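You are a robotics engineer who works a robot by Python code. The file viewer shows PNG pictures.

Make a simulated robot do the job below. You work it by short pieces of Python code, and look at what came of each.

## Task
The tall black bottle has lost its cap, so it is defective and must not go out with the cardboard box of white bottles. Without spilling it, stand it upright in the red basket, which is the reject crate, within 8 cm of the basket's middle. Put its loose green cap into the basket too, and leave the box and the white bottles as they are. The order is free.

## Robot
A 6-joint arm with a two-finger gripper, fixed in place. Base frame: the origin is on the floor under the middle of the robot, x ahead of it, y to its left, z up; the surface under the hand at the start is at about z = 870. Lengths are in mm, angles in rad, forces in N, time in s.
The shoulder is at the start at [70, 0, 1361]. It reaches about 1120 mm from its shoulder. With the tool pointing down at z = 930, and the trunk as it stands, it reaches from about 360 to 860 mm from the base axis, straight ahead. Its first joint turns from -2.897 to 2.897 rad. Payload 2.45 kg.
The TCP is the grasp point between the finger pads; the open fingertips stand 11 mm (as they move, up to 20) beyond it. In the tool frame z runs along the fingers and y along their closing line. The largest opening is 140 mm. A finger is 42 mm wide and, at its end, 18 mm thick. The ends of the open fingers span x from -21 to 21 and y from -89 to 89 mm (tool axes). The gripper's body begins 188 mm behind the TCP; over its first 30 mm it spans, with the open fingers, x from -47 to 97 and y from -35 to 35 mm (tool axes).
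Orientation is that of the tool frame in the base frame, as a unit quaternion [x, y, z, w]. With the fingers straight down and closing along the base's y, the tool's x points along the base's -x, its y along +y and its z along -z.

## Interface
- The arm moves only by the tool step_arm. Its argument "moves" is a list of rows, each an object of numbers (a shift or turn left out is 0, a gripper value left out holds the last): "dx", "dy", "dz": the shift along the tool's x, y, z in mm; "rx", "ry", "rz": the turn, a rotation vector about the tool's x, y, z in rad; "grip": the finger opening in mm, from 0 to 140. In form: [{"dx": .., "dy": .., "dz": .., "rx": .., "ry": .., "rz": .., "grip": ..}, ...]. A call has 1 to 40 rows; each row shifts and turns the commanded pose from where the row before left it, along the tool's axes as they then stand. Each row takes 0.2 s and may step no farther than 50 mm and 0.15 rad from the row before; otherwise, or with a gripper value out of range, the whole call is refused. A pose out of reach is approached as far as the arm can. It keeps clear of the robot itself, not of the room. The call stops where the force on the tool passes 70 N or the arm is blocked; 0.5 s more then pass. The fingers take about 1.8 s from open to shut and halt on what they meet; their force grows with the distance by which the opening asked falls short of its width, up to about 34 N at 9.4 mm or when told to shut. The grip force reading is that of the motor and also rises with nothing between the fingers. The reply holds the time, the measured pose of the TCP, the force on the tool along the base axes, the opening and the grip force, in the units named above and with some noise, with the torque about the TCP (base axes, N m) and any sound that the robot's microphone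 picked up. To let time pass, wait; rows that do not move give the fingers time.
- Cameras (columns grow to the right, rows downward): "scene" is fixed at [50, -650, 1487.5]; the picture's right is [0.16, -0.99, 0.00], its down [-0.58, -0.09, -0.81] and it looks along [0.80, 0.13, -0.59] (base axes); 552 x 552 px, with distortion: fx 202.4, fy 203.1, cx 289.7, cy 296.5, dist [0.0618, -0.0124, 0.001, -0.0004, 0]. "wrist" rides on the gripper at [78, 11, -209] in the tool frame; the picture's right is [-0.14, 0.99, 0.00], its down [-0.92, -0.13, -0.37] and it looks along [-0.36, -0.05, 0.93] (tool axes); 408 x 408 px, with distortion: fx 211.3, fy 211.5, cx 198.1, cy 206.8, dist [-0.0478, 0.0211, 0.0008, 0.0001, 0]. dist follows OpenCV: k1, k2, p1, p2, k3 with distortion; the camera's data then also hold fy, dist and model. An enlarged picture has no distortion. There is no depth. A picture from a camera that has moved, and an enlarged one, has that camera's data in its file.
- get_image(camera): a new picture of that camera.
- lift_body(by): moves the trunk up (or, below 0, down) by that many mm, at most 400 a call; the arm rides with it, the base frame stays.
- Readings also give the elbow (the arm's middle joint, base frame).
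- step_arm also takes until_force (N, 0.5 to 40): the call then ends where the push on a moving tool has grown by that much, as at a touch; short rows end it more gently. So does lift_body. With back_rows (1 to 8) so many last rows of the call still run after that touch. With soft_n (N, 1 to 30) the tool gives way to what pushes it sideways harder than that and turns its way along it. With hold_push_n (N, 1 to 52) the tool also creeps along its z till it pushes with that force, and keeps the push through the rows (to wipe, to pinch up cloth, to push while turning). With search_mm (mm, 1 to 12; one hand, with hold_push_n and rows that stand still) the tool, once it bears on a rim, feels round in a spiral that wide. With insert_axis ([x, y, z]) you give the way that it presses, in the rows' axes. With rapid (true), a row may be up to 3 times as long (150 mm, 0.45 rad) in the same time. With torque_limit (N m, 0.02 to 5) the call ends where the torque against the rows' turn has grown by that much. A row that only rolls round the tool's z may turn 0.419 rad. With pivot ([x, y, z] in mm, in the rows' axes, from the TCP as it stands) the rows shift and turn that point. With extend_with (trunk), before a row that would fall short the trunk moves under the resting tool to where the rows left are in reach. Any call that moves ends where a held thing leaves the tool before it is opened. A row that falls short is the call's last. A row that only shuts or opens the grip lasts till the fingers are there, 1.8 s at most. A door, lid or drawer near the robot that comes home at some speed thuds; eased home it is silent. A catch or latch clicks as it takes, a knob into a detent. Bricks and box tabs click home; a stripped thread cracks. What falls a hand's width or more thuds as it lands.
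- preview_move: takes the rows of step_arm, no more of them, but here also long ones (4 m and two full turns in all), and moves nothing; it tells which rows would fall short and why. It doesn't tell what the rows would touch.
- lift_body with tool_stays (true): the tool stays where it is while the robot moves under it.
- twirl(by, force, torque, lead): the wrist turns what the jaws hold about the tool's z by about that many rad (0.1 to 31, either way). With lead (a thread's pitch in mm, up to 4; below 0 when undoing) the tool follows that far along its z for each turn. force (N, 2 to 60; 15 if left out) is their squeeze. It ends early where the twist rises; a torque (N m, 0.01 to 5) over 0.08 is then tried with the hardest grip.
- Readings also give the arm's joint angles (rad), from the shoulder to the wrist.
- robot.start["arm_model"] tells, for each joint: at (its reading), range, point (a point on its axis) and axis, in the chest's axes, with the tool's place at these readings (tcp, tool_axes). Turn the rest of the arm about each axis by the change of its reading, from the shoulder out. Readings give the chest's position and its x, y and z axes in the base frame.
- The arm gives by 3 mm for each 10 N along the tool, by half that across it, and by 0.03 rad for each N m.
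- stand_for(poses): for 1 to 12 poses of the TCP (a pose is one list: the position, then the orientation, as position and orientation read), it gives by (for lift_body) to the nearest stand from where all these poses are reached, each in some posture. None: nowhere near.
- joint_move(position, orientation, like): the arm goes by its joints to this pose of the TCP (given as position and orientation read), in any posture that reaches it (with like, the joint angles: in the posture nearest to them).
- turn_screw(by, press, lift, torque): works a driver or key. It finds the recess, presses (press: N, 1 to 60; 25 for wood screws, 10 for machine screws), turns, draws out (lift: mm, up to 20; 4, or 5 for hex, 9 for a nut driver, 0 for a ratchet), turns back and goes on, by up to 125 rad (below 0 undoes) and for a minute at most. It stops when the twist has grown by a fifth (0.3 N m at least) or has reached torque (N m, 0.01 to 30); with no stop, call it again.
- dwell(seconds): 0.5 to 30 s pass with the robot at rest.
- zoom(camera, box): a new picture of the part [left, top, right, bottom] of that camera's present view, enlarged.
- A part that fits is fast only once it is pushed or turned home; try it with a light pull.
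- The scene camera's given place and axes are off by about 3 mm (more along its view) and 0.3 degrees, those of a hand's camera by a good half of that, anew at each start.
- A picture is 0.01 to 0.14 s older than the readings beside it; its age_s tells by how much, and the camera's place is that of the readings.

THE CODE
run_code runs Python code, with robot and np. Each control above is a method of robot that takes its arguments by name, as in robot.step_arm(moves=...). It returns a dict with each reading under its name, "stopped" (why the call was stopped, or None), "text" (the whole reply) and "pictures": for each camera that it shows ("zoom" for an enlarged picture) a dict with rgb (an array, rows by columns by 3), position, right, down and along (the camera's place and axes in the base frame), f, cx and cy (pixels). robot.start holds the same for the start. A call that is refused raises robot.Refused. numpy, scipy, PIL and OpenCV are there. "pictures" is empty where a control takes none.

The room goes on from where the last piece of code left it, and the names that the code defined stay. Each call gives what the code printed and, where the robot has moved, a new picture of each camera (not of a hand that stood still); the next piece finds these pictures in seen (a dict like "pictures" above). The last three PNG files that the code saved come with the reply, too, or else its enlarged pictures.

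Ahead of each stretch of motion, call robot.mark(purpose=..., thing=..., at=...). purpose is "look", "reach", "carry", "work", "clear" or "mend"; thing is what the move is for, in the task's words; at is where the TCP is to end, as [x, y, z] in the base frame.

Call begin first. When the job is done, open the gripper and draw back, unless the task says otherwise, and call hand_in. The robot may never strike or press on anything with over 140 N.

Request:
begin()

```text
The code runs in /workdir/runs/start0.
clock: 0.0
position: [355.1, -461.2, 1378.2]
orientation: [0.001, 1.0, 0.001, -0.001]
force: [-0.8, -0.2, 0.4]
torque: [-0.01, 0.02, -0.03]
opening: 139.8
grasp_force: 0.1
joint angles: [1.016, 0.297, 0.0, 1.508, 0.0, 1.337, -1.016]
elbow: [154.6, -135.3, 1745.8]
trunk travel left (down, up): [-171.0, 59.0]
chest position: [40.1, 0.8, 1360.9]
chest axes: [[1.0, 0.0, 0.0], [0.0, 1.0, 0.0], [0.0, 0.0, 1.0]]
at 0 s; pictures: scene, wrist
```

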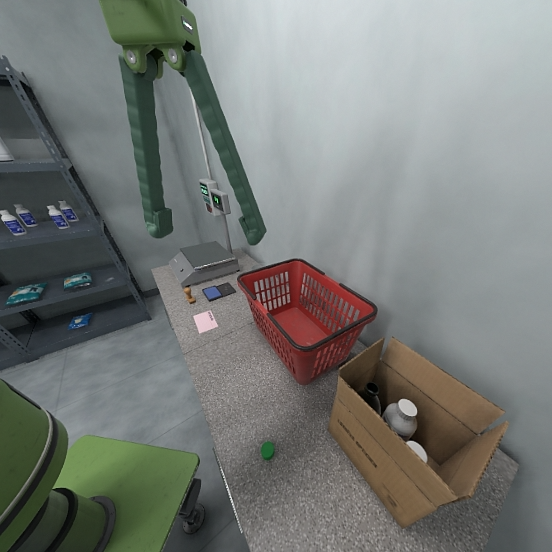

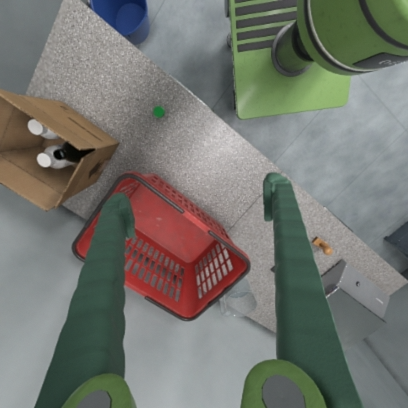

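```python
from PIL import Image
import cv2
st=robot.start
print({k:v for k,v in st.items() if k not in('pictures',)})
for k,p in st['pictures'].items():
    print(k,{a:b for a,b in p.items() if a!='rgb'}, p['rgb'].shape)
z1=robot.zoom(camera='scene',box=[320,330,520,530])
z2=robot.zoom(camera='wrist',box=[0,80,136,216])
z3=robot.zoom(camera='scene',box=[225,240,385,400])
for n,z in zip('abc',(z1,z2,z3)):
    p=z['pictures']['zoom'];print({a:b for a,b in p.items() if a!='rgb'}, p['rgb'].shape)
    Image.fromarray(p['rgb']).save(n+'.png')
```

```text
{'stopped': None, 'text': 'clock: 0.0\nposition: [355.1, -461.2, 1378.2]\norientation: [0.001, 1.0, 0.001, -0.001]\nforce: [-0.8, -0.2, 0.4]\ntorque: [-0.01, 0.02, -0.03]\nopening: 139.8\ngrasp_force: 0.1\njoint angles: [1.016, 0.297, 0.0, 1.508, 0.0, 1.337, -1.016]\nelbow: [154.6, -135.3, 1745.8]\ntrunk travel left (down, up): [-171.0, 59.0]\nchest position: [40.1, 0.8, 1360.9]\nchest axes: [[1.0, 0.0, 0.0], [0.0, 1.0, 0.0], [0.0, 0.0, 1.0]]', 'clock': 0.0, 'position': [355.1, -461.2, 1378.2], 'orientation': [0.001, 1.0, 0.001, -0.001], 'force': [-0.8, -0.2, 0.4], 'torque': [-0.01, 0.02, -0.03], 'opening': 139.8, 'grasp_force': 0.1, 'joint angles': [1.016, 0.297, 0.0, 1.508, 0.0, 1.337, -1.016], 'elbow': [154.6, -135.3, 1745.8], 'trunk travel left (down, up)': [-171.0, 59.0], 'chest position': [40.1, 0.8, 1360.9], 'chest axes': [[1.0, 0.0, 0.0], [0.0, 1.0, 0.0], [0.0, 0.0, 1.0]], 'arm_model': {'at': [1.01578, 0.29671, 0.0, 1.50814, -0.00017, 1.33675, -1.01561], 'range': [[-2.86234, 2.86234], [-1.46608, 2.05949], [0.0, 0.0], [0.03491, 2.56563], [-2.86234, 2.86234], [-2.00713, 2.00713], [-3.00197, 3.00197]], 'point': [[30.0, 0.0, -175.0], [30.0, 0.0, 0.0], [49.2, -31.0, 119.3], [114.3, -135.9, 386.1], [182.2, -245.4, 396.6], [316.0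, -461.2, 336.0], [316.0, -461.2, 266.0]], 'axis': [[0.0, 0.0, -1.0], [0.8498, 0.527, 0.0], [0.0, 0.0, 0.0], [0.8498, 0.527, 0.0], [0.5127, -0.8267, -0.2319], [0.8498, 0.527, -0.0001], [-0.0001, -0.0001, -1.0]], 'slides': [False, False, False, False, False, False, False], 'tcp': [316.0, -461.3, 16.0], 'tool_axes': [[-1.0, 0.0, 0.0001], [0.0, 1.0, -0.0001], [-0.0001, -0.0001, -1.0]]}}
scene {'position': array([  50. , -650. , 1487.5]), 'right': array([ 0.1593, -0.9872,  0.    ]), 'down': array([-0.5814, -0.0938, -0.8082]), 'along': array([ 0.7979,  0.1287, -0.5889]), 'f': 202.4, 'cx': 289.7, 'cy': 296.5, 'fy': 203.1, 'dist': array([ 0.0618, -0.0124,  0.001 , -0.0004,  0.    ]), 'model': 'radial', 'age_s': 0.089} (552, 552, 3)
wrist {'position': array([ 277. , -451.1, 1586.9]), 'right': array([ 1.382e-01,  9.904e-01, -8.000e-04]), 'down': array([ 0.9203, -0.1281,  0.3697]), 'along': array([ 0.366 , -0.0519, -0.9291]), 'f': 211.3, 'cx': 198.1, 'cy': 206.8, 'fy': 211.5, 'dist': array([-0.0478,  0.0211,  0.0008,  0.0001,  0.    ]), 'model': 'radial', 'age_s': 0.053} (408, 408, 3)
{'position': array([  50. , -650. , 1487.5]), 'right': array([ 0.1593, -0.9872,  0.    ]), 'down': array([-0.5814, -0.0938, -0.8082]), 'along': array([ 0.7979,  0.1287, -0.5889]), 'f': 589.3, 'cx': -83.6, 'cy': -89.5, 'age_s': 0.089} (552, 552, 3)
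{'position': array([ 277. , -451.1, 1586.9]), 'right': array([ 1.382e-01,  9.904e-01, -8.000e-04]), 'down': array([ 0.9203, -0.1281,  0.3697]), 'along': array([ 0.366 , -0.0519, -0.9291]), 'f': 609.7, 'cx': 587.8, 'cy': 378.7, 'age_s': 0.053} (408, 408, 3)
{'position': array([  50. , -650. , 1487.5]), 'right': array([ 0.1593, -0.9872,  0.    ]), 'down': array([-0.5814, -0.0938, -0.8082]), 'along': array([ 0.7979,  0.1287, -0.5889]), 'f': 706.2, 'cx': 223.8, 'cy': 196.7, 'age_s': 0.089} (552, 552, 3)
at 0 s; pictures: a.png, b.png, c.png
```

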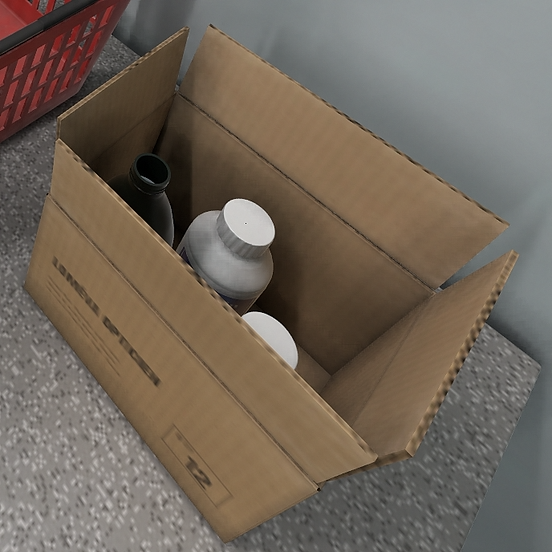

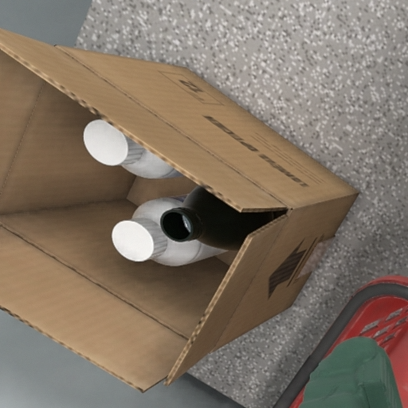

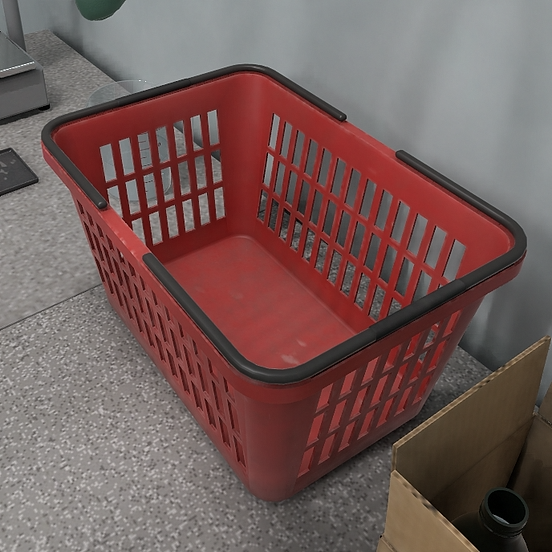

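```python
from scipy.spatial.transform import Rotation as Rot
def ray(p,u,v):
    if 'dist' in p:
        K=np.array([[p['f'],0,p['cx']],[0,p.get('fy',p['f']),p['cy']],[0,0,1]])
        x,y=cv2.undistortPoints(np.array([[[u,v]]],float),K,np.array(p['dist']))[0,0]
    else:
        x=(u-p['cx'])/p['f'];y=(v-p['cy'])/p['f']
    d=x*np.array(p['right'])+y*np.array(p['down'])+np.array(p['along'])
    return np.array(p['position'],float),d/np.linalg.norm(d)
def proj(p,X):
    d=np.array(X,float)-p['position']
    c=np.array([d@p['right'],d@p['down'],d@p['along']])
    if 'dist' in p:
        K=np.array([[p['f'],0,p['cx']],[0,p.get('fy',p['f']),p['cy']],[0,0,1]])
        return cv2.projectPoints(c[None],np.zeros(3),np.zeros(3),K,np.array(p['dist']))[0][0,0]
    return np.array([p['cx']+p['f']*c[0]/c[2],p['cy']+p['f']*c[1]/c[2]])
def tri(*obs):
    A=np.zeros((3,3));b=np.zeros(3);rs=[]
    for p,u,v in obs:
        o,d=ray(p,u,v);M=np.eye(3)-np.outer(d,d);A+=M;b+=M@o;rs.append((o,M))
    X=np.linalg.solve(A,b)
    return X.round(1),[round(float(np.linalg.norm(M@(X-o))),1) for o,M in rs]
def onz(p,u,v,z):
    o,d=ray(p,u,v);return (o+d*(z-o[2])/d[2]).round(1)
def zoom(cam,box,name=None,scale=1):
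    p=robot.zoom(camera=cam,box=box)['pictures']['zoom']
    if name:
        im=Image.fromarray(p['rgb'])
        if scale!=1: im=im.resize((im.width*scale,im.height*scale),Image.BICUBIC)
        im.save(name+'.png')
    return p
A,B,C=[z['pictures']['zoom'] for z in (z1,z2,z3)]
S0=st['pictures']['scene'];W0=st['pictures']['wrist']
print('mouth',tri((A,151,169),(B,176,225)))
print('w1',tri((A,248,221),(B,132,240)))
print('w2',tri((A,267,341),(B,105,142)))
print('cap',tri((S0,268,450),(W0,158,112)))
D=zoom('scene',[345,360,437,452],'a')
E=zoom('wrist',[25,115,93,183],'b')
F=zoom('scene',[238,420,298,480],'c')
```

```text
mouth (array([ 295.8, -774.2, 1106. ]), [0.8, 0.8])
w1 (array([ 305.2, -859.5, 1043.4]), [1.1, 1.1])
w2 (array([ 225.9, -848.3, 1044.9]), [0.4, 0.4])
cap (array([ 228.3, -567.8,  894.3]), [0.7, 0.7])
at 0 s; pictures: a.png, b.png, c.png
```

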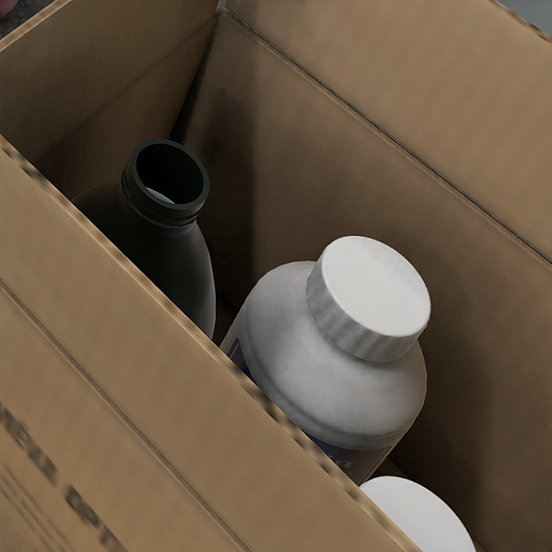

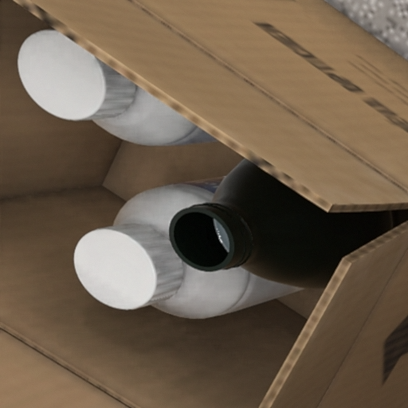

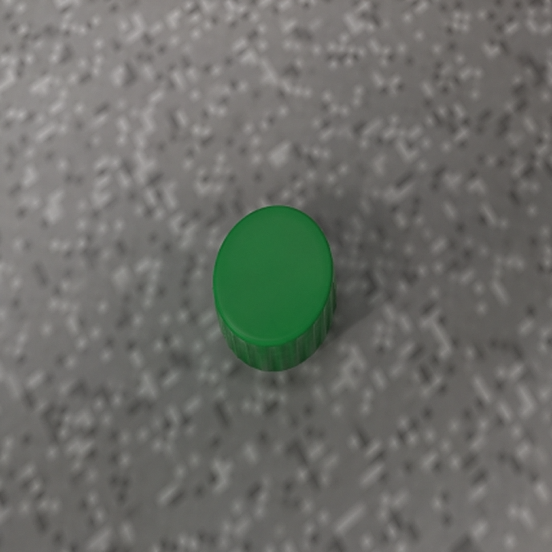

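```python
G=zoom('wrist',[125,78,193,146],'a',2)
H=zoom('wrist',[60,150,260,350],'b',2)
I=zoom('wrist',[0,80,136,216],'c',2)
print('mouth',tri((D,170,176),(E,200,238)))
```

```text
mouth (array([ 295.9, -775.5, 1104.5]), [0.8, 0.8])
at 0 s; pictures: a.png, b.png, c.png
```

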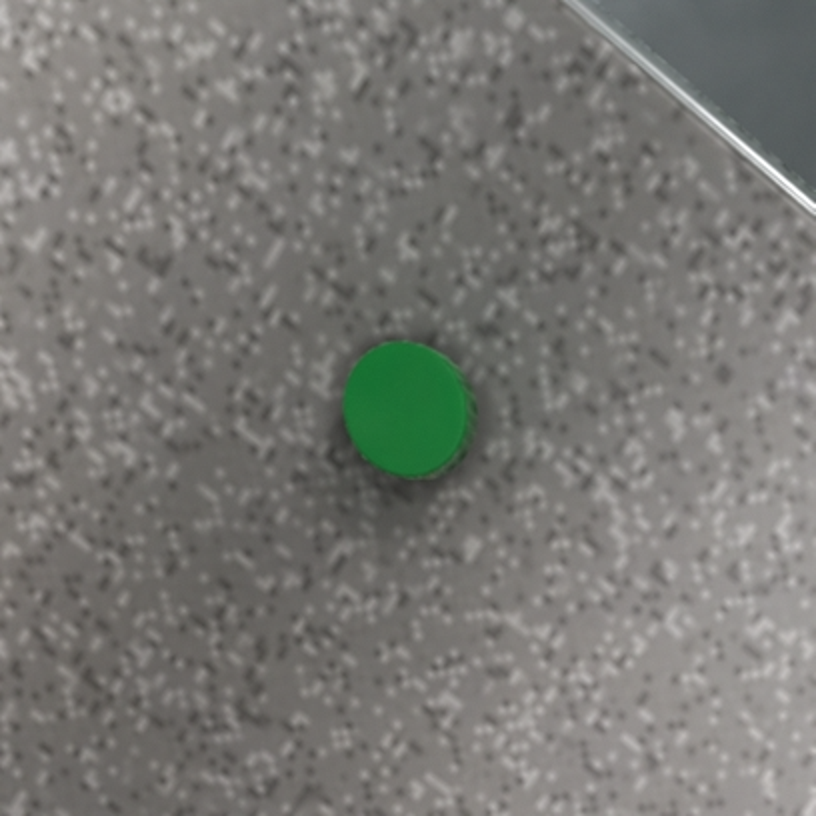

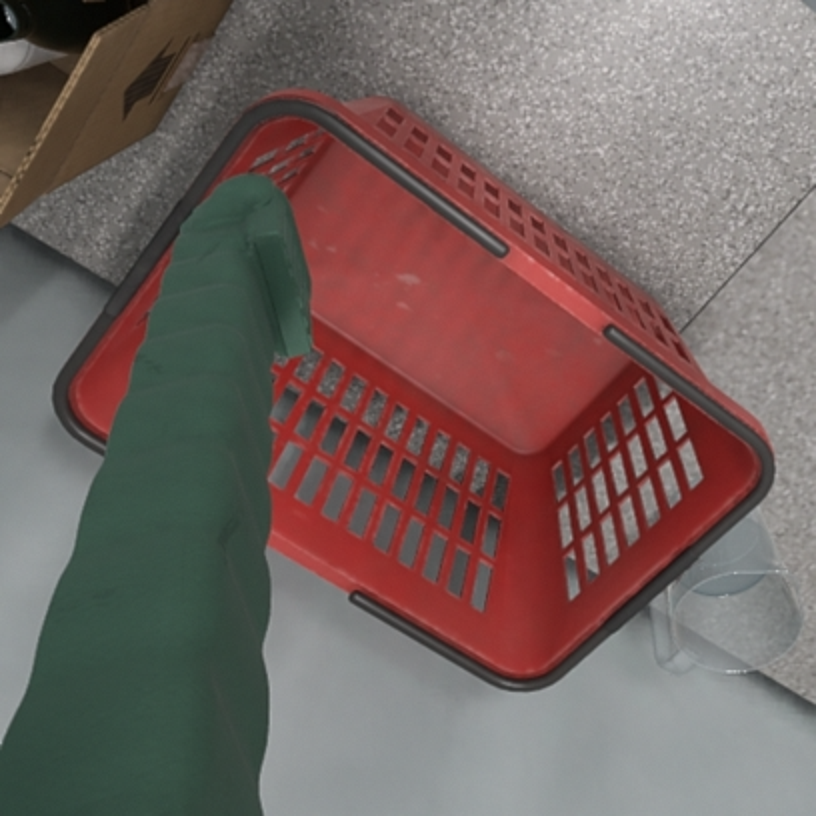

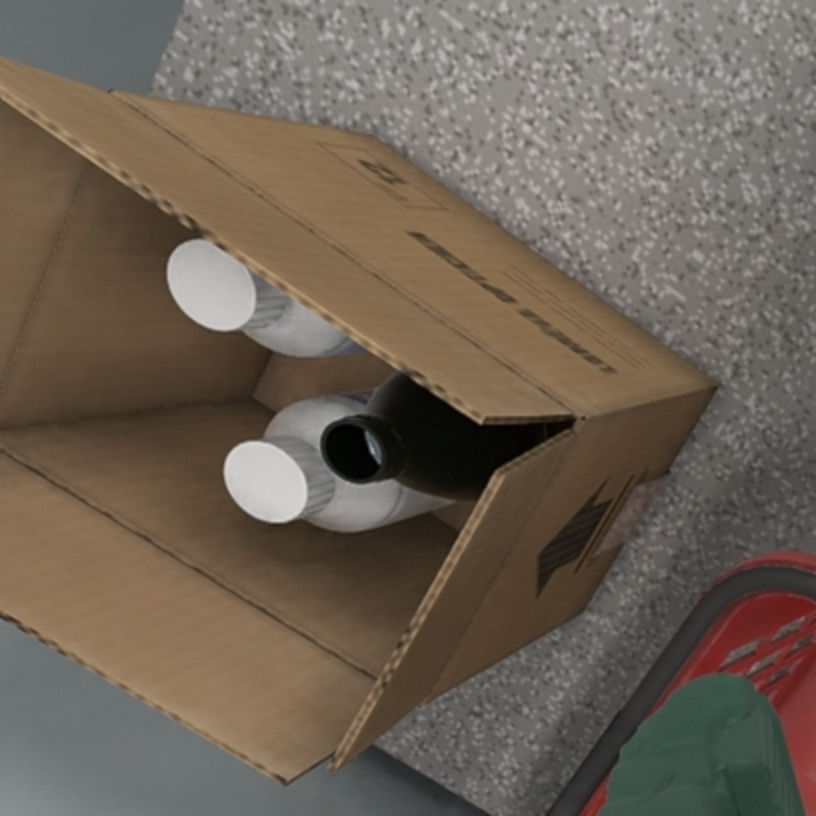

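```python
h=lambda v:(v+0.5)/2-0.5
def T2(p,u,v,q,a,b): return tri((p,u,v),(q,h(a),h(b)))
print('cap top',T2(F,273.5,275,G,404.5,409))
for a in [(214,275),(333,275),(276,205),(270,345)]: print(onz(F,*a,890))
for a in [(343,409),(466,409),(400,341),(410,477)]: print(onz(G,h(a[0]),h(a[1]),890))
print('near flap top, basket end',T2(A,58,140,I,483,421))
print('near hinge corner basket end',T2(A,48,196,I,578,421))
print('near bottom corner basket end',T2(A,24,287,I,718,384))
print('near hinge far end',T2(A,319,487,I,110,91))
print('near bottom far end',T2(A,224,541,I,375,137))
print('end flap top near',T2(A,58,118,I,498,470))
print('end flap top far',T2(A,187,27,I,334,768))
print('far flap top, basket end',T2(A,210,26,I,286,783))
print('handle ends')
print(T2(C,149,258,H,503,251),T2(C,104,206,H,610,332),T2(C,343,118,H,354,597))
print('spot on floor',T2(C,290,359,H,407,278))
print('floor far corner',T2(C,243,235,H,530,455))
Image.fromarray(C['rgb']).resize((1104,1104),Image.BICUBIC).save('a.png')
Image.fromarray(A['rgb']).resize((1104,1104),Image.BICUBIC).save('b.png')
```

```text
cap top (array([ 228.1, -566.5,  896.8]), [1.2, 1.2])
[ 228.4 -550.9  890. ]
[ 233.4 -582.1  890. ]
[ 246.8 -563.2  890. ]
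[ 215.8 -569.4  890. ]
[ 224.6 -582.5  890. ]
[ 229.  -550.9  890. ]
[ 211.1 -564.5  890. ]
[ 242.9 -568.6  890. ]
near flap top, basket end (array([ 291.6, -707.7, 1129.9]), [0.3, 0.3])
near hinge corner basket end (array([ 299.2, -712.9, 1046.6]), [1.5, 1.5])
near bottom corner basket end (array([ 298.6, -710.7,  884. ]), [0.2, 0.2])
near hinge far end (array([ 155.7, -849.5, 1055.7]), [0.1, 0.1])
near bottom far end (array([ 156.4, -850.1,  888.7]), [0.6, 0.6])
end flap top near (array([ 309.1, -708.4, 1129.5]), [0.4, 0.4])
end flap top far (array([ 414.7, -816. , 1127.3]), [0.9, 0.9])
far flap top, basket end (array([ 416.9, -834.4, 1130.1]), [1.9, 1.9])
handle ends
(array([ 475.3, -518.5, 1103.5]), [0.5, 0.5]) (array([ 543. , -459.1, 1100. ]), [0.4, 0.4]) (array([ 732.9, -672.1, 1105.8]), [1.5, 1.5])
spot on floor (array([ 577.8, -639.2,  886.2]), [0.7, 0.7])
floor far corner (array([ 789.2, -558. ,  881.5]), [1.0, 1.0])
at 0 s; pictures: a.png, b.png
```

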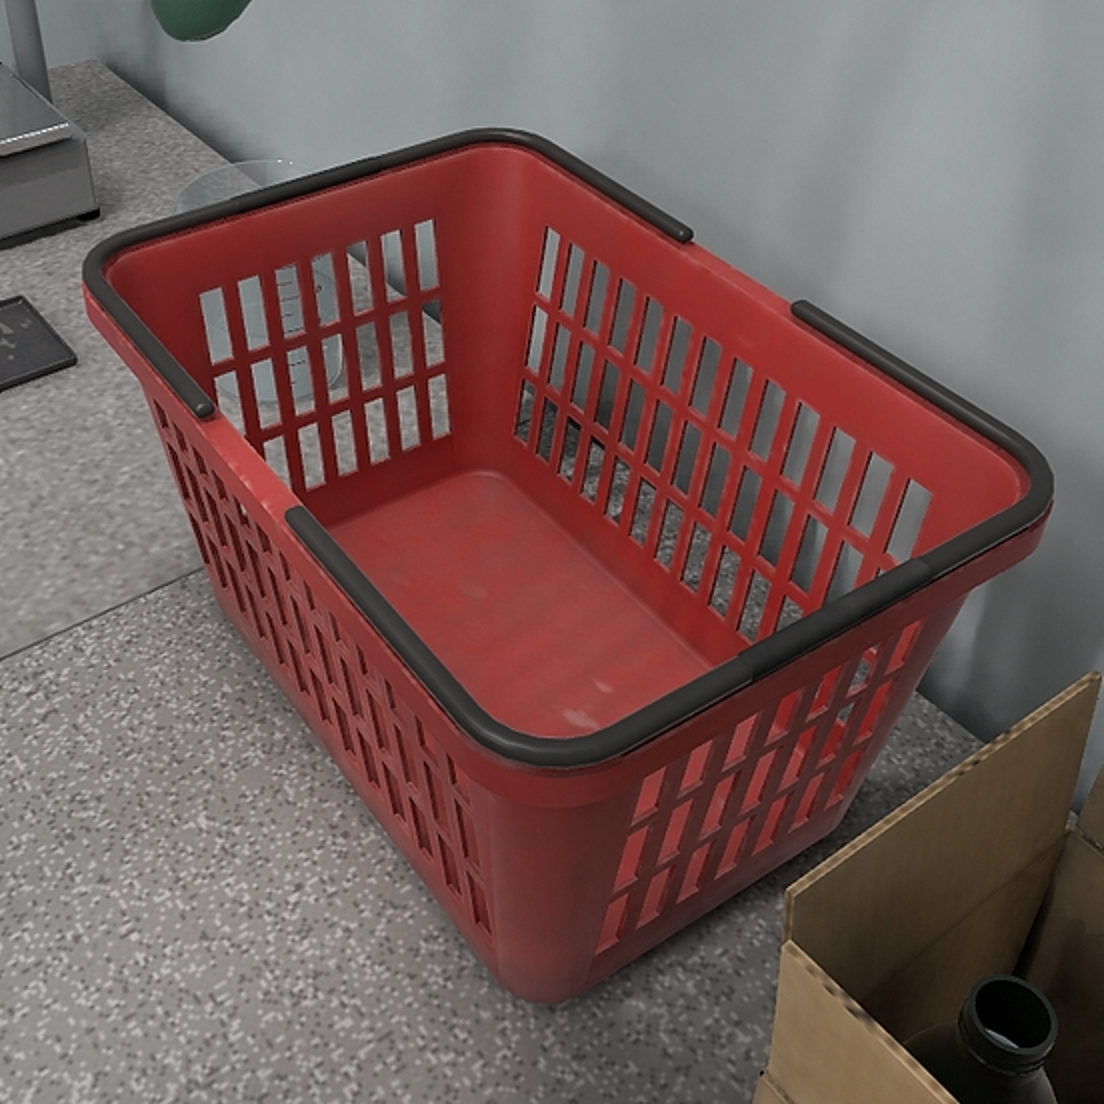

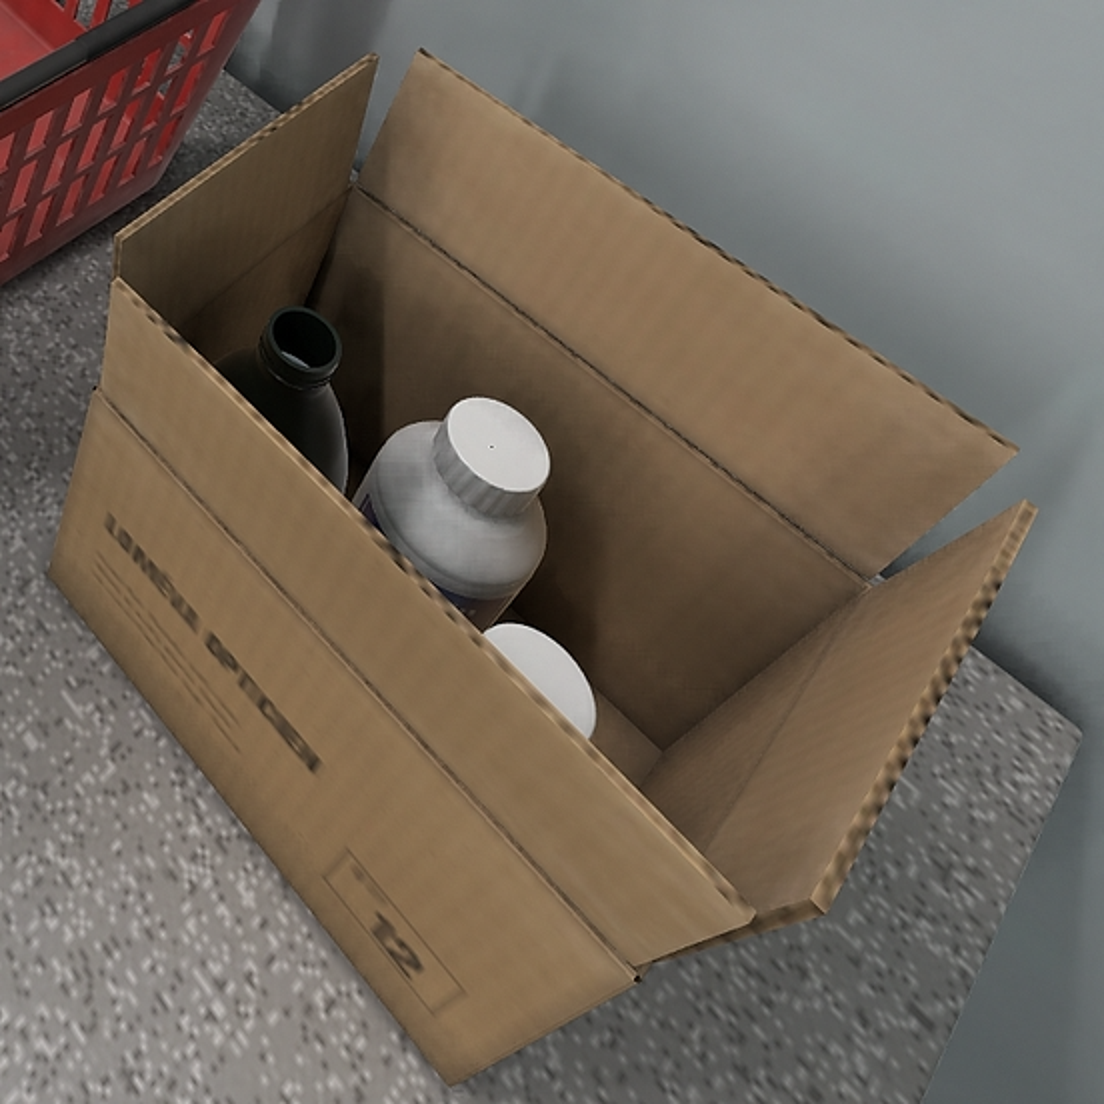

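```python
from scipy.spatial.transform import Slerp
from scipy.interpolate import CubicSpline, PchipInterpolator
def ori(az,lean=0):
    # az: azimuth (deg) of tool x when vertical; lean: fingers point away from tool x side (deg)
    a=np.radians(az);t=np.radians(lean)
    hx=np.array([np.cos(a),np.sin(a),0]);dn=np.array([0,0,-1.])
    z=np.cos(t)*dn-np.sin(t)*hx; x=np.cos(t)*hx+np.sin(t)*dn
    return Rot.from_matrix(np.c_[x,np.cross(z,x),z])
def rows_from(P,Rs,grips=None):
    rows=[]
    for i in range(1,len(P)):
        d=Rs[i-1].inv().apply(P[i]-P[i-1]); r=(Rs[i-1].inv()*Rs[i]).as_rotvec()
        row=dict(dx=d[0],dy=d[1],dz=d[2],rx=r[0],ry=r[1],rz=r[2]);row={k:float(v) for k,v in row.items()}
        if grips is not None and grips[i] is not None: row['grip']=float(grips[i])
        rows.append(row)
    return rows
print(onz(C,400,153,1103))
for uv in [(46,133),(247,66),(522,245),(268,375),(160,90),(420,303)]: print(uv,onz(C,*uv,1103))
p0=np.array(st['position']);R0=Rot.from_quat(st['orientation'])
P=[p0,[228,-566,892],[260,-550,1160],[635,-525,1160],[635,-525,895],[635,-525,1170],[275,-753,1180],[296,-775,1090],[296,-775,1370],[590,-600,1370],[590,-600,1090]]
Rs=[R0,ori(180),ori(180),ori(205),ori(205),ori(205),ori(134,20),ori(134,20),ori(134,20),ori(134,20),ori(134,20)]
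r=robot.preview_move(moves=rows_from(np.array(P,float),Rs));print(r['text'])
```

```text
[ 673.3 -729.8 1103. ]
(46, 133) [ 653.8 -362.6 1103. ]
(247, 66) [ 847.1 -550.6 1103. ]
(522, 245) [ 542.7 -825.8 1103. ]
(268, 375) [ 370.6 -629.  1103. ]
(160, 90) [ 767.7 -458.9 1103. ]
(420, 303) [ 458.4 -736.4 1103. ]
every row is in reach
at 0 s; pictures: scene, wrist
```

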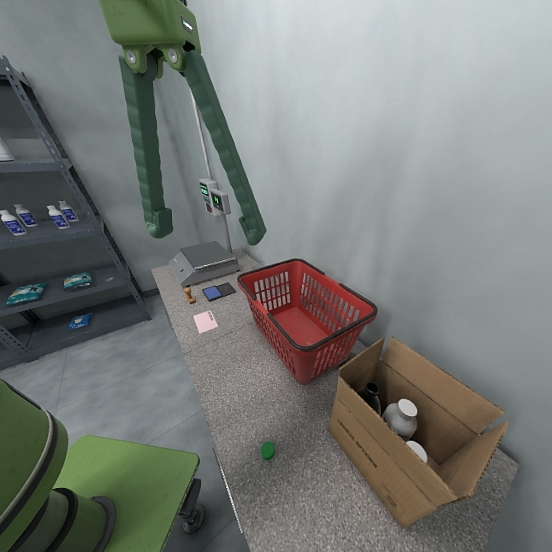

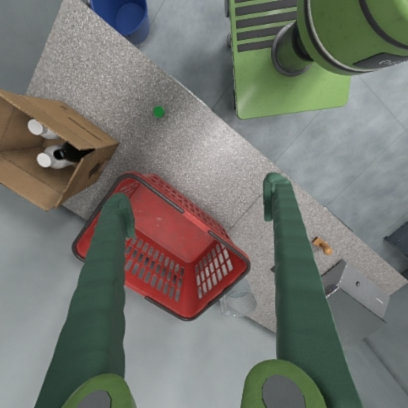

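```python
cur=dict(p=np.array([355.6,-460.9,1377.5]),R=ori(180),g=140.)
def polypath(pts,rad=60):
    pts=[np.array(p,float) for p in pts];out=[pts[0]]
    for i in range(1,len(pts)-1):
        a,b,c=pts[i-1:i+2]
        la=np.linalg.norm(b-a);lc=np.linalg.norm(c-b)
        rr=rad[i-1] if hasattr(rad,'__len__') else rad
        r=min(rr,la*(1 if i==1 else .5),lc*(1 if i==len(pts)-2 else .5))
        s=b+(a-b)/la*r;e=b+(c-b)/lc*r
        for t in np.linspace(0,1,20): out.append((1-t)**2*s+2*t*(1-t)*b+t*t*e)
    out.append(pts[-1]);out=np.array(out)
    L=np.r_[0,np.cumsum(np.linalg.norm(np.diff(out,axis=0),axis=1))]
    return out,L
def plan(pts,R=None,g=None,vmax=42,rad=60,rot_span=(0,1),ramp=3,n=None):
    out,L=polypath([cur['p']]+list(pts),rad)
    R=cur['R'] if R is None else R
    sl=Slerp([0,1],Rot.concatenate([cur['R'],R]))
    for N in range(n or 1,200):
        k=np.arange(N)+.5
        w=np.sin(np.pi/2*np.clip(np.minimum(k,N-k)/ramp,0,1))
        s=np.r_[0,np.cumsum(w)]/w.sum()
        P=np.array([np.interp(s*L[-1],L,out[:,j]) for j in range(3)]).T
        u=np.clip((s-rot_span[0])/(rot_span[1]-rot_span[0]),0,1)
        Rs=sl(u)
        ang=(cur['R'].inv()*R).magnitude()
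        if np.diff(s).max()*L[-1]<=vmax and np.diff(u).max()*ang<=0.14: break
    Rs=[Rs[i] for i in range(N+1)]
    rows=rows_from(P,Rs)
    if g is not None: rows[0]['grip']=float(g)
    return rows,P,Rs
def go(pts,R=None,g=None,kw={},**k):
    rows,P,Rs=plan(pts,R,g,**k)
    r=robot.step_arm(moves=rows,**kw)
    if r['stopped']:
        cur['p']=np.array(r['position']);cur['R']=Rot.from_quat(r['orientation'])
    else:
        cur['p']=P[-1];cur['R']=Rs[-1]
    if g is not None: cur['g']=g
    print(len(rows),'rows; aim',P[-1].round(1),'ori err',(Rs[-1].inv()*Rot.from_quat(r['orientation'])).as_rotvec().round(3));print(r['text'])
    return r
robot.mark(purpose='reach',thing='green cap',at=[228,-566,895])
r=go([[228,-566,1050],[228,-566,955]],ori(185),g=70,rad=90)
```

```text
14 rows; aim [ 228. -566.  955.] ori err [-0.002 -0.004  0.003]
clock: 3.3
position: [227.5, -565.9, 954.5]
orientation: [-0.042, 0.999, 0.001, 0.002]
force: [-0.7, -0.8, 0.5]
torque: [0.01, -0.02, -0.01]
opening: 69.4
grasp_force: 0.1
joint angles: [1.302, 0.918, 0.0, 1.677, 0.007, 0.546, -1.393]
elbow: [163.3, -344.3, 1583.6]
joints allow a turn about the tool's z of: [4.363, -1.571]
trunk travel left (down, up): [-171.0, 59.0]
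chest position: [40.0, 0.6, 1360.9]
chest axes: [[1.0, 0.0, 0.0001], [0.0, 1.0, 0.0001], [-0.0001, -0.0001, 1.0]]
at 3 s; pictures: scene, wrist
```

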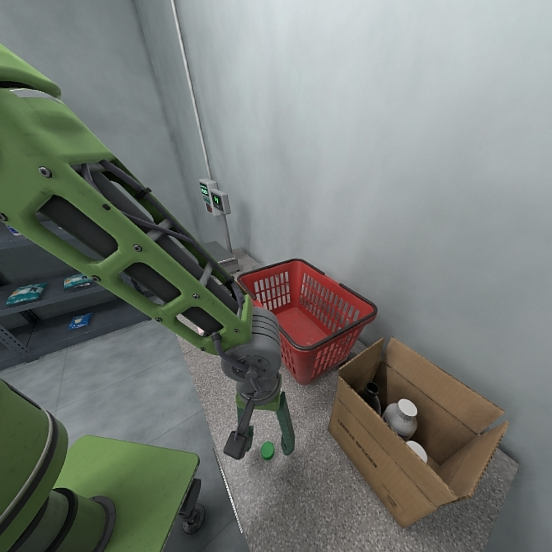

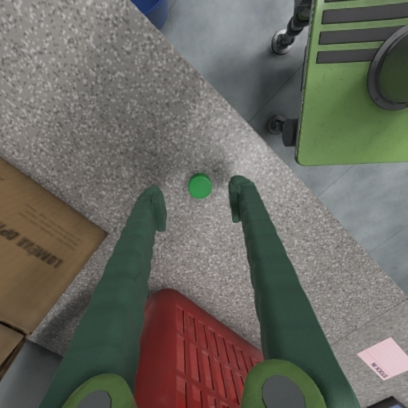

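```python
W1=seen['wrist']
J=zoom('wrist',[166,152,234,220],'a',2)
K=zoom('wrist',[70,200,138,268],'b',2)
L_=zoom('scene',[220,390,312,482],'c')
```

```text
at 3 s; pictures: a.png, b.png, c.png
```

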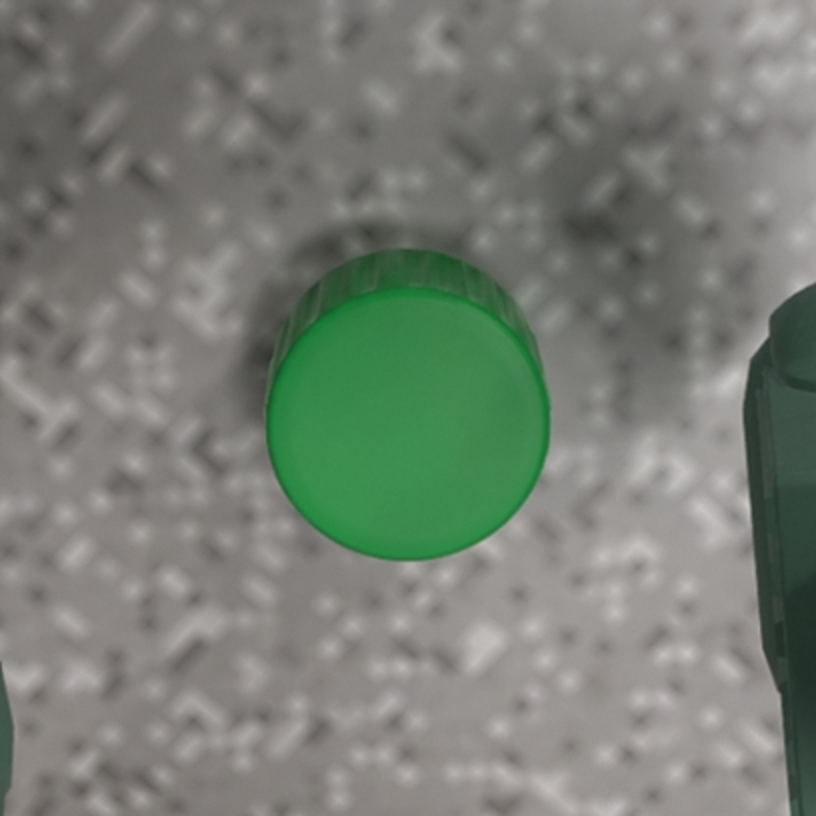

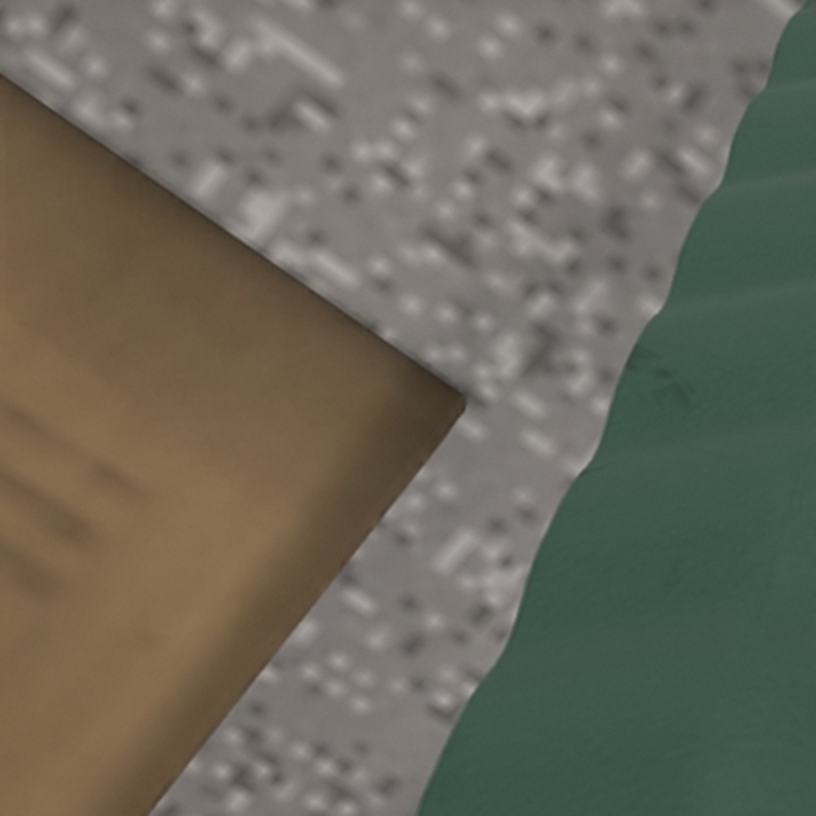

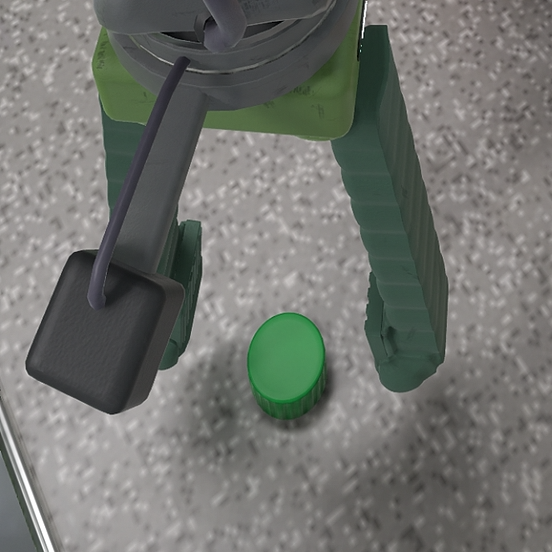

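```python
print('cap w-w',tri((G,h(404.5),h(409)),(J,h(408.5),h(424))))
print('cap all',tri((G,h(404.5),h(409)),(J,h(408.5),h(424)),(F,273.5,275)))
print('corner w-w',tri((I,h(718),h(384)),(K,h(466),h(402))))
print('corner s-w',tri((A,24,287),(K,h(466),h(402))))
for z in (880,885,890,895):
    d1=np.linalg.norm(onz(J,h(267),h(424),z)-onz(J,h(550),h(424),z))
    d0=np.linalg.norm(onz(G,h(343),h(409),z)-onz(G,h(466),h(409),z))
    e=onz(J,h(408),h(287),z)
    o,d=ray(J,h(408),h(248)); t=(e[0]-o[0])/d[0]
    print(z,d1,d0,onz(J,h(408.5),h(424),z),'bottom z',(o+t*d)[2])
# counter height by texture match between the two wrist zooms
def ortho(p,z,c,half=45,res=.25):
    xs=np.arange(-half,half,res);X,Y=np.meshgrid(xs+c[0],xs+c[1])
    d=np.stack([X,Y,np.full_like(X,z)],-1)-p['position']
    u=p['cx']+p['f']*(d@p['right'])/(d@p['along']);v=p['cy']+p['f']*(d@p['down'])/(d@p['along'])
    return cv2.remap(p['rgb'],u.astype('f4'),v.astype('f4'),cv2.INTER_CUBIC)
for z in (862,866,870,874,878,882):
    a=cv2.cvtColor(ortho(G,z,(230,-566),42),cv2.COLOR_RGB2GRAY).astype('f4');b=cv2.cvtColor(ortho(J,z,(230,-566),42),cv2.COLOR_RGB2GRAY).astype('f4')
    f=lambda x:cv2.GaussianBlur(x,(0,0),1.5)-cv2.GaussianBlur(x,(0,0),6)
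    a=f(a);b=f(b);n=a.shape[0];yy,xx=np.mgrid[:n,:n];m=np.hypot(xx-n/2,yy-n/2)>100
    res=cv2.matchTemplate(a*m,(b*m)[24:-24,24:-24],cv2.TM_CCOEFF_NORMED);_,mx,_,loc=cv2.minMaxLoc(res)
    print(z,round(mx,3),(np.array(loc)-24)*.25)
```

```text
cap w-w (array([ 226.8, -565.1,  894.7]), [0.8, 0.8])
cap all (array([ 227.7, -565.8,  894.9]), [0.5, 1.9, 2.2])
corner w-w (array([ 299.2, -712.1,  875. ]), [1.7, 1.7])
corner s-w (array([ 303. , -712.5,  870.7]), [1.2, 1.2])
880 32.84402533186206 32.40015432062017 [ 230.9 -564.4  880. ] bottom z 859.9182651359644
885 32.2448445491679 32.11681802420652 [ 229.4 -564.4  885. ] bottom z 865.2806627962726
890 31.74555086937385 31.90485856417485 [ 227.9 -564.4  890. ] bottom z 870.6430604565808
895 31.14113035841829 31.60775221365792 [ 226.4 -564.4  895. ] bottom z 876.0054581168893
862 0.781 [-4.25 -3.5 ]
866 0.893 [-3.   -2.75]
870 0.945 [-1.5  -2.25]
874 0.904 [ 0.  -1.5]
878 0.787 [ 1.5 -1. ]
882 0.602 [ 3.   -0.25]
at 3 s; pictures: none, as the robot has not moved
```

```python
robot.mark(purpose='reach',thing='green cap',at=[228,-564.5,894])
r=go([[228.3,-564.7,894]],g=52,vmax=20,ramp=2)
if not r['stopped'] and abs(r['force'][2])<4:
    r=robot.step_arm(moves=[dict(grip=24)]);print(r['text'])
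M=zoom('wrist',[150,160,250,260],'a',2)
```

```text
5 rows; aim [ 228.3 -564.7  894. ] ori err [-0.004 -0.004  0.003]
clock: 4.7
position: [229.5, -565.8, 892.3]
orientation: [-0.042, 0.999, 0.002, 0.002]
force: [0.1, -0.6, 0.0]
torque: [0.02, 0.0, 0.03]
opening: 51.7
grasp_force: 0.0
joint angles: [1.3, 1.04, 0.0, 1.634, 0.009, 0.471, -1.393]
elbow: [171.5, -363.9, 1537.0]
joints allow a turn about the tool's z of: [4.363, -1.571]
trunk travel left (down, up): [-171.0, 59.0]
chest position: [40.1, 0.7, 1360.9]
chest axes: [[1.0, 0.0, 0.0], [0.0, 1.0, 0.0001], [0.0, -0.0001, 1.0]]
clock: 5.9
position: [228.9, -565.6, 892.1]
orientation: [-0.042, 0.999, 0.002, 0.002]
force: [0.9, 0.3, 0.8]
mean force: [-0.1, -0.1, 0.08]
torque: [0.0, -0.01, -0.02]
opening: 31.0
grasp_force: 21.3
joint angles: [1.3, 1.038, 0.0, 1.634, 0.009, 0.471, -1.393]
elbow: [171.9, -367.9, 1534.4]
joints allow a turn about the tool's z of: [4.363, -1.571]
trunk travel left (down, up): [-171.0, 59.0]
chest position: [40.1, 0.8, 1360.9]
chest axes: [[1.0, 0.0, 0.0], [0.0, 1.0, 0.0], [0.0, 0.0, 1.0]]
at 6 s; pictures: scene, wrist, a.png
```

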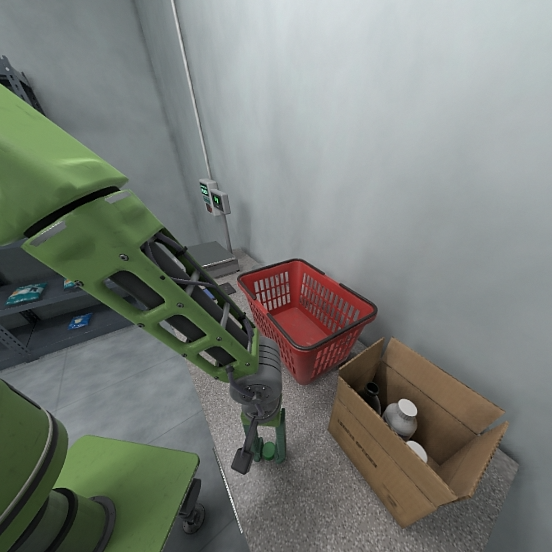

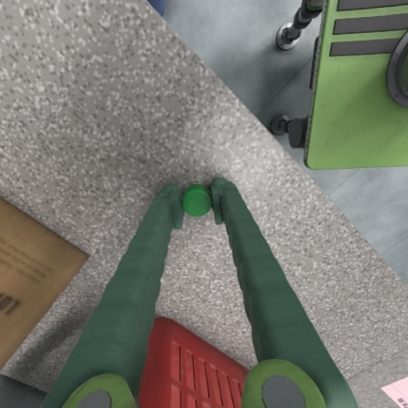

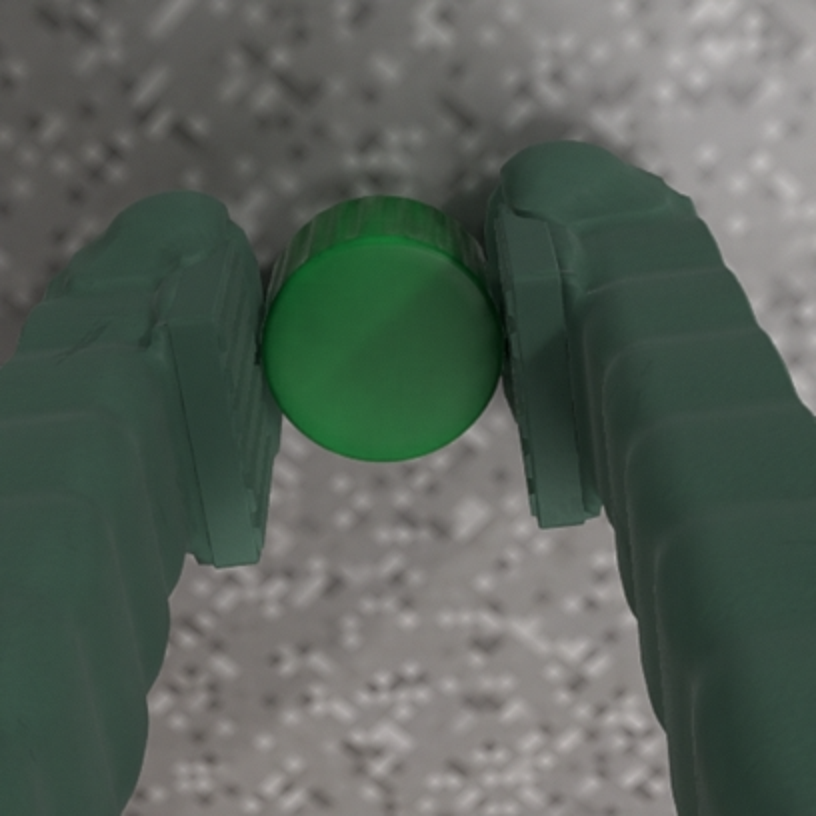

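```python
pts=[[290,-520,1185],[640,-524,1185],[640,-524,935]]
rows,P,Rs=plan(pts,ori(210),rad=[100,80],rot_span=(0.1,0.75))
pv=robot.preview_move(moves=rows+[dict(dz=45)]);print(pv['text'])
if 'every row' in pv['text']:
    robot.mark(purpose='carry',thing='green cap',at=[640,-524,897])
    r=go(pts,ori(210),rad=[100,80],rot_span=(0.1,0.75))
    N_=zoom('scene',[225,220,385,380],'a')
```

```text
every row is in reach
23 rows; aim [ 640. -524.  935.] ori err [ 0.001 -0.002 -0.   ]
clock: 11.0
position: [640.3, -523.0, 932.4]
orientation: [-0.259, 0.966, 0.0, 0.001]
force: [-0.3, -0.6, -0.2]
torque: [0.0, -0.02, -0.01]
opening: 31.0
grasp_force: 21.5
joint angles: [0.742, 1.388, 0.0, 0.667, 0.0, 1.087, -1.265]
elbow: [375.6, -281.2, 1396.0]
joints allow a turn about the tool's z of: [4.189, -1.745]
trunk travel left (down, up): [-171.0, 59.0]
chest position: [39.9, 0.9, 1360.9]
chest axes: [[1.0, 0.0, 0.0001], [0.0, 1.0, -0.0001], [-0.0001, 0.0001, 1.0]]
at 11 s; pictures: scene, wrist, a.png
```

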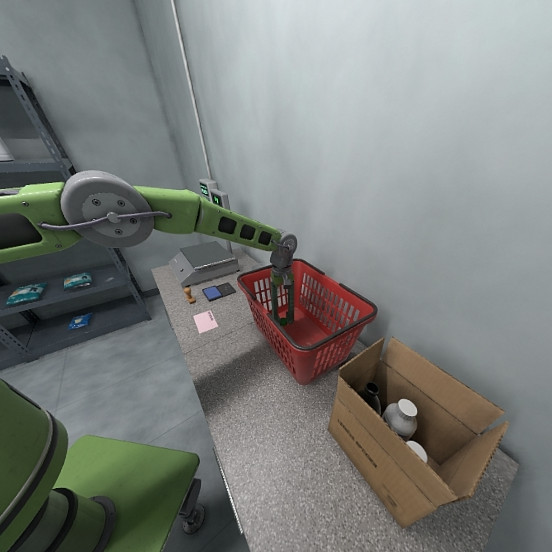

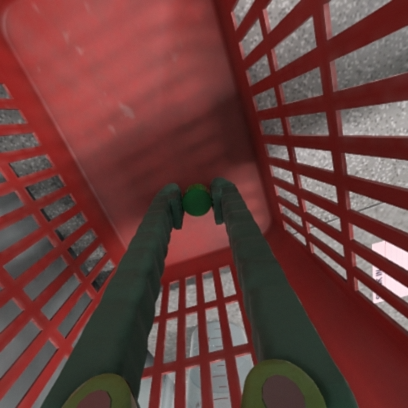

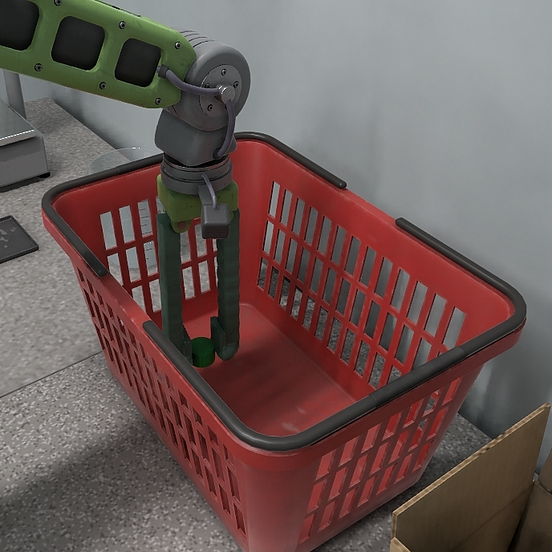

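```python
W2=seen['wrist']
print('spot',tri((C,290,359),(H,h(407),h(278)),(W2,126,110)))
for uv in [(215,0),(243,110),(270,222),(5,30),(70,150),(125,245),(200,255)]: print(uv,onz(W2,*uv,875))
robot.mark(purpose='carry',thing='green cap',at=[640,-524,897])
r=robot.step_arm(moves=[dict(dz=5)]*5+[dict(dz=3)]*2+[dict(dz=1.5)]*9,until_force=2.5);print(r['text'])
```

```text
spot (array([ 583.7, -639.2,  877.5]), [1.1, 3.4, 2.6])
(215, 0) [ 452.7 -582.   875. ]
(243, 110) [ 533.7 -510.8  875. ]
(270, 222) [ 648.9 -411.   875. ]
(5, 30) [ 557.8 -774.8  875. ]
(70, 150) [ 655.3 -691.1  875. ]
(125, 245) [ 762.6 -591.   875. ]
(200, 255) [ 736.8 -481.8  875. ]
clock: 14.2
position: [641.1, -524.4, 896.6]
orientation: [-0.259, 0.966, 0.001, 0.0]
force: [0.1, 0.2, 0.6]
torque: [-0.01, 0.0, 0.03]
opening: 31.0
grasp_force: 21.7
joint angles: [0.744, 1.468, 0.0, 0.597, 0.0, 1.079, -1.267]
elbow: [376.6, -283.6, 1365.9]
joints allow a turn about the tool's z of: [4.189, -1.745]
trunk travel left (down, up): [-171.0, 59.0]
chest position: [40.0, 0.8, 1360.9]
chest axes: [[1.0, 0.0, 0.0], [0.0, 1.0, 0.0], [0.0, 0.0, 1.0]]
stopped in row 14: the force on the tool changed by as much as was asked; the commanded pose now lies on the row's line, as far along as the tool got
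at 14 s; pictures: scene, wrist
```

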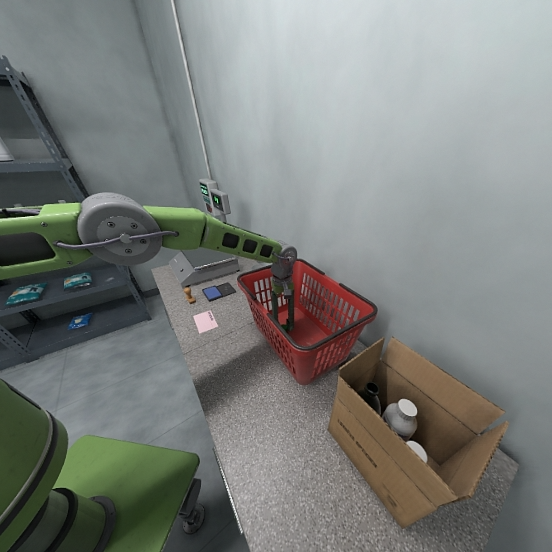

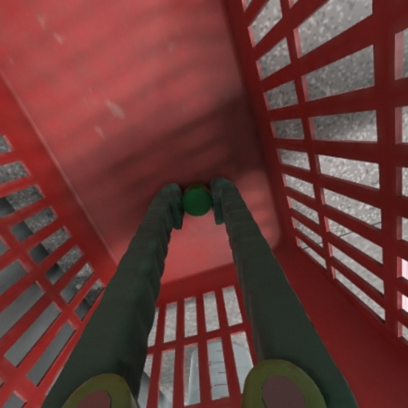

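```python
cur['p']=np.array([640.3,-524,898.5]);cur['R']=ori(210)
def circ(c,r,z,n=90):
    t=np.linspace(0,2*np.pi,n);return np.c_[c[0]+r*np.cos(t),c[1]+r*np.sin(t),np.full(n,z)]
def overlay(p,curves,name,crop=None,s=2):
    im=p['rgb'];x0=y0=0
    if crop: x0,y0,x1,y1=crop;im=im[y0:y1,x0:x1]
    im=(255*(im/255.)**0.5).astype('u1')
    im=np.ascontiguousarray(cv2.resize(im,None,fx=s,fy=s,interpolation=cv2.INTER_CUBIC))
    cols=[(255,0,0),(0,255,0),(0,128,255),(255,255,0),(255,0,255),(0,255,255)]
    for i,cv in enumerate(curves):
        for X in cv:
            u,v=proj(p,X);cv2.circle(im,(int(round((u-x0+.5)*s-.5)),int(round((v-y0+.5)*s-.5))),1,cols[i%6],-1)
    Image.fromarray(im).save(name+'.png')
c=(295.9,-775.5)
cs=[circ(c,14,1104.5),circ(c,14,1087),circ(c,22,1070),circ(c,32,1040)]
overlay(D,cs,'a',(60,120,260,340),4);overlay(E,cs,'b',(155,130,385,320),4)
for ln in (12,15,17,20):
    P=[cur['p'],[640,-524,1190],[280,-755,1180],[299,-779,1090],[299,-779,1380],[590,-600,1380],[595,-605,1095]]
    Rs=[cur['R'],ori(210)]+[ori(134,ln)]*5
    print(ln,robot.preview_move(moves=rows_from(np.array(P,float),Rs))['text'])
```

```text
12 would fall short: row 4, 5 (row 4: the arm is stretched; short by 49.0 mm and 0.0 rad; another posture of the arm reaches the last pose; with extend_with the robot looks for a place from which the rows are in reach)
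15 would fall short: row 4 (row 4: the arm is stretched; short by 13.0 mm and 0.0 rad; another posture of the arm reaches the last pose; with extend_with the robot looks for a place from which the rows are in reach)
17 every row is in reach
20 every row is in reach
at 14 s; pictures: scene, wrist, a.png, b.png
```

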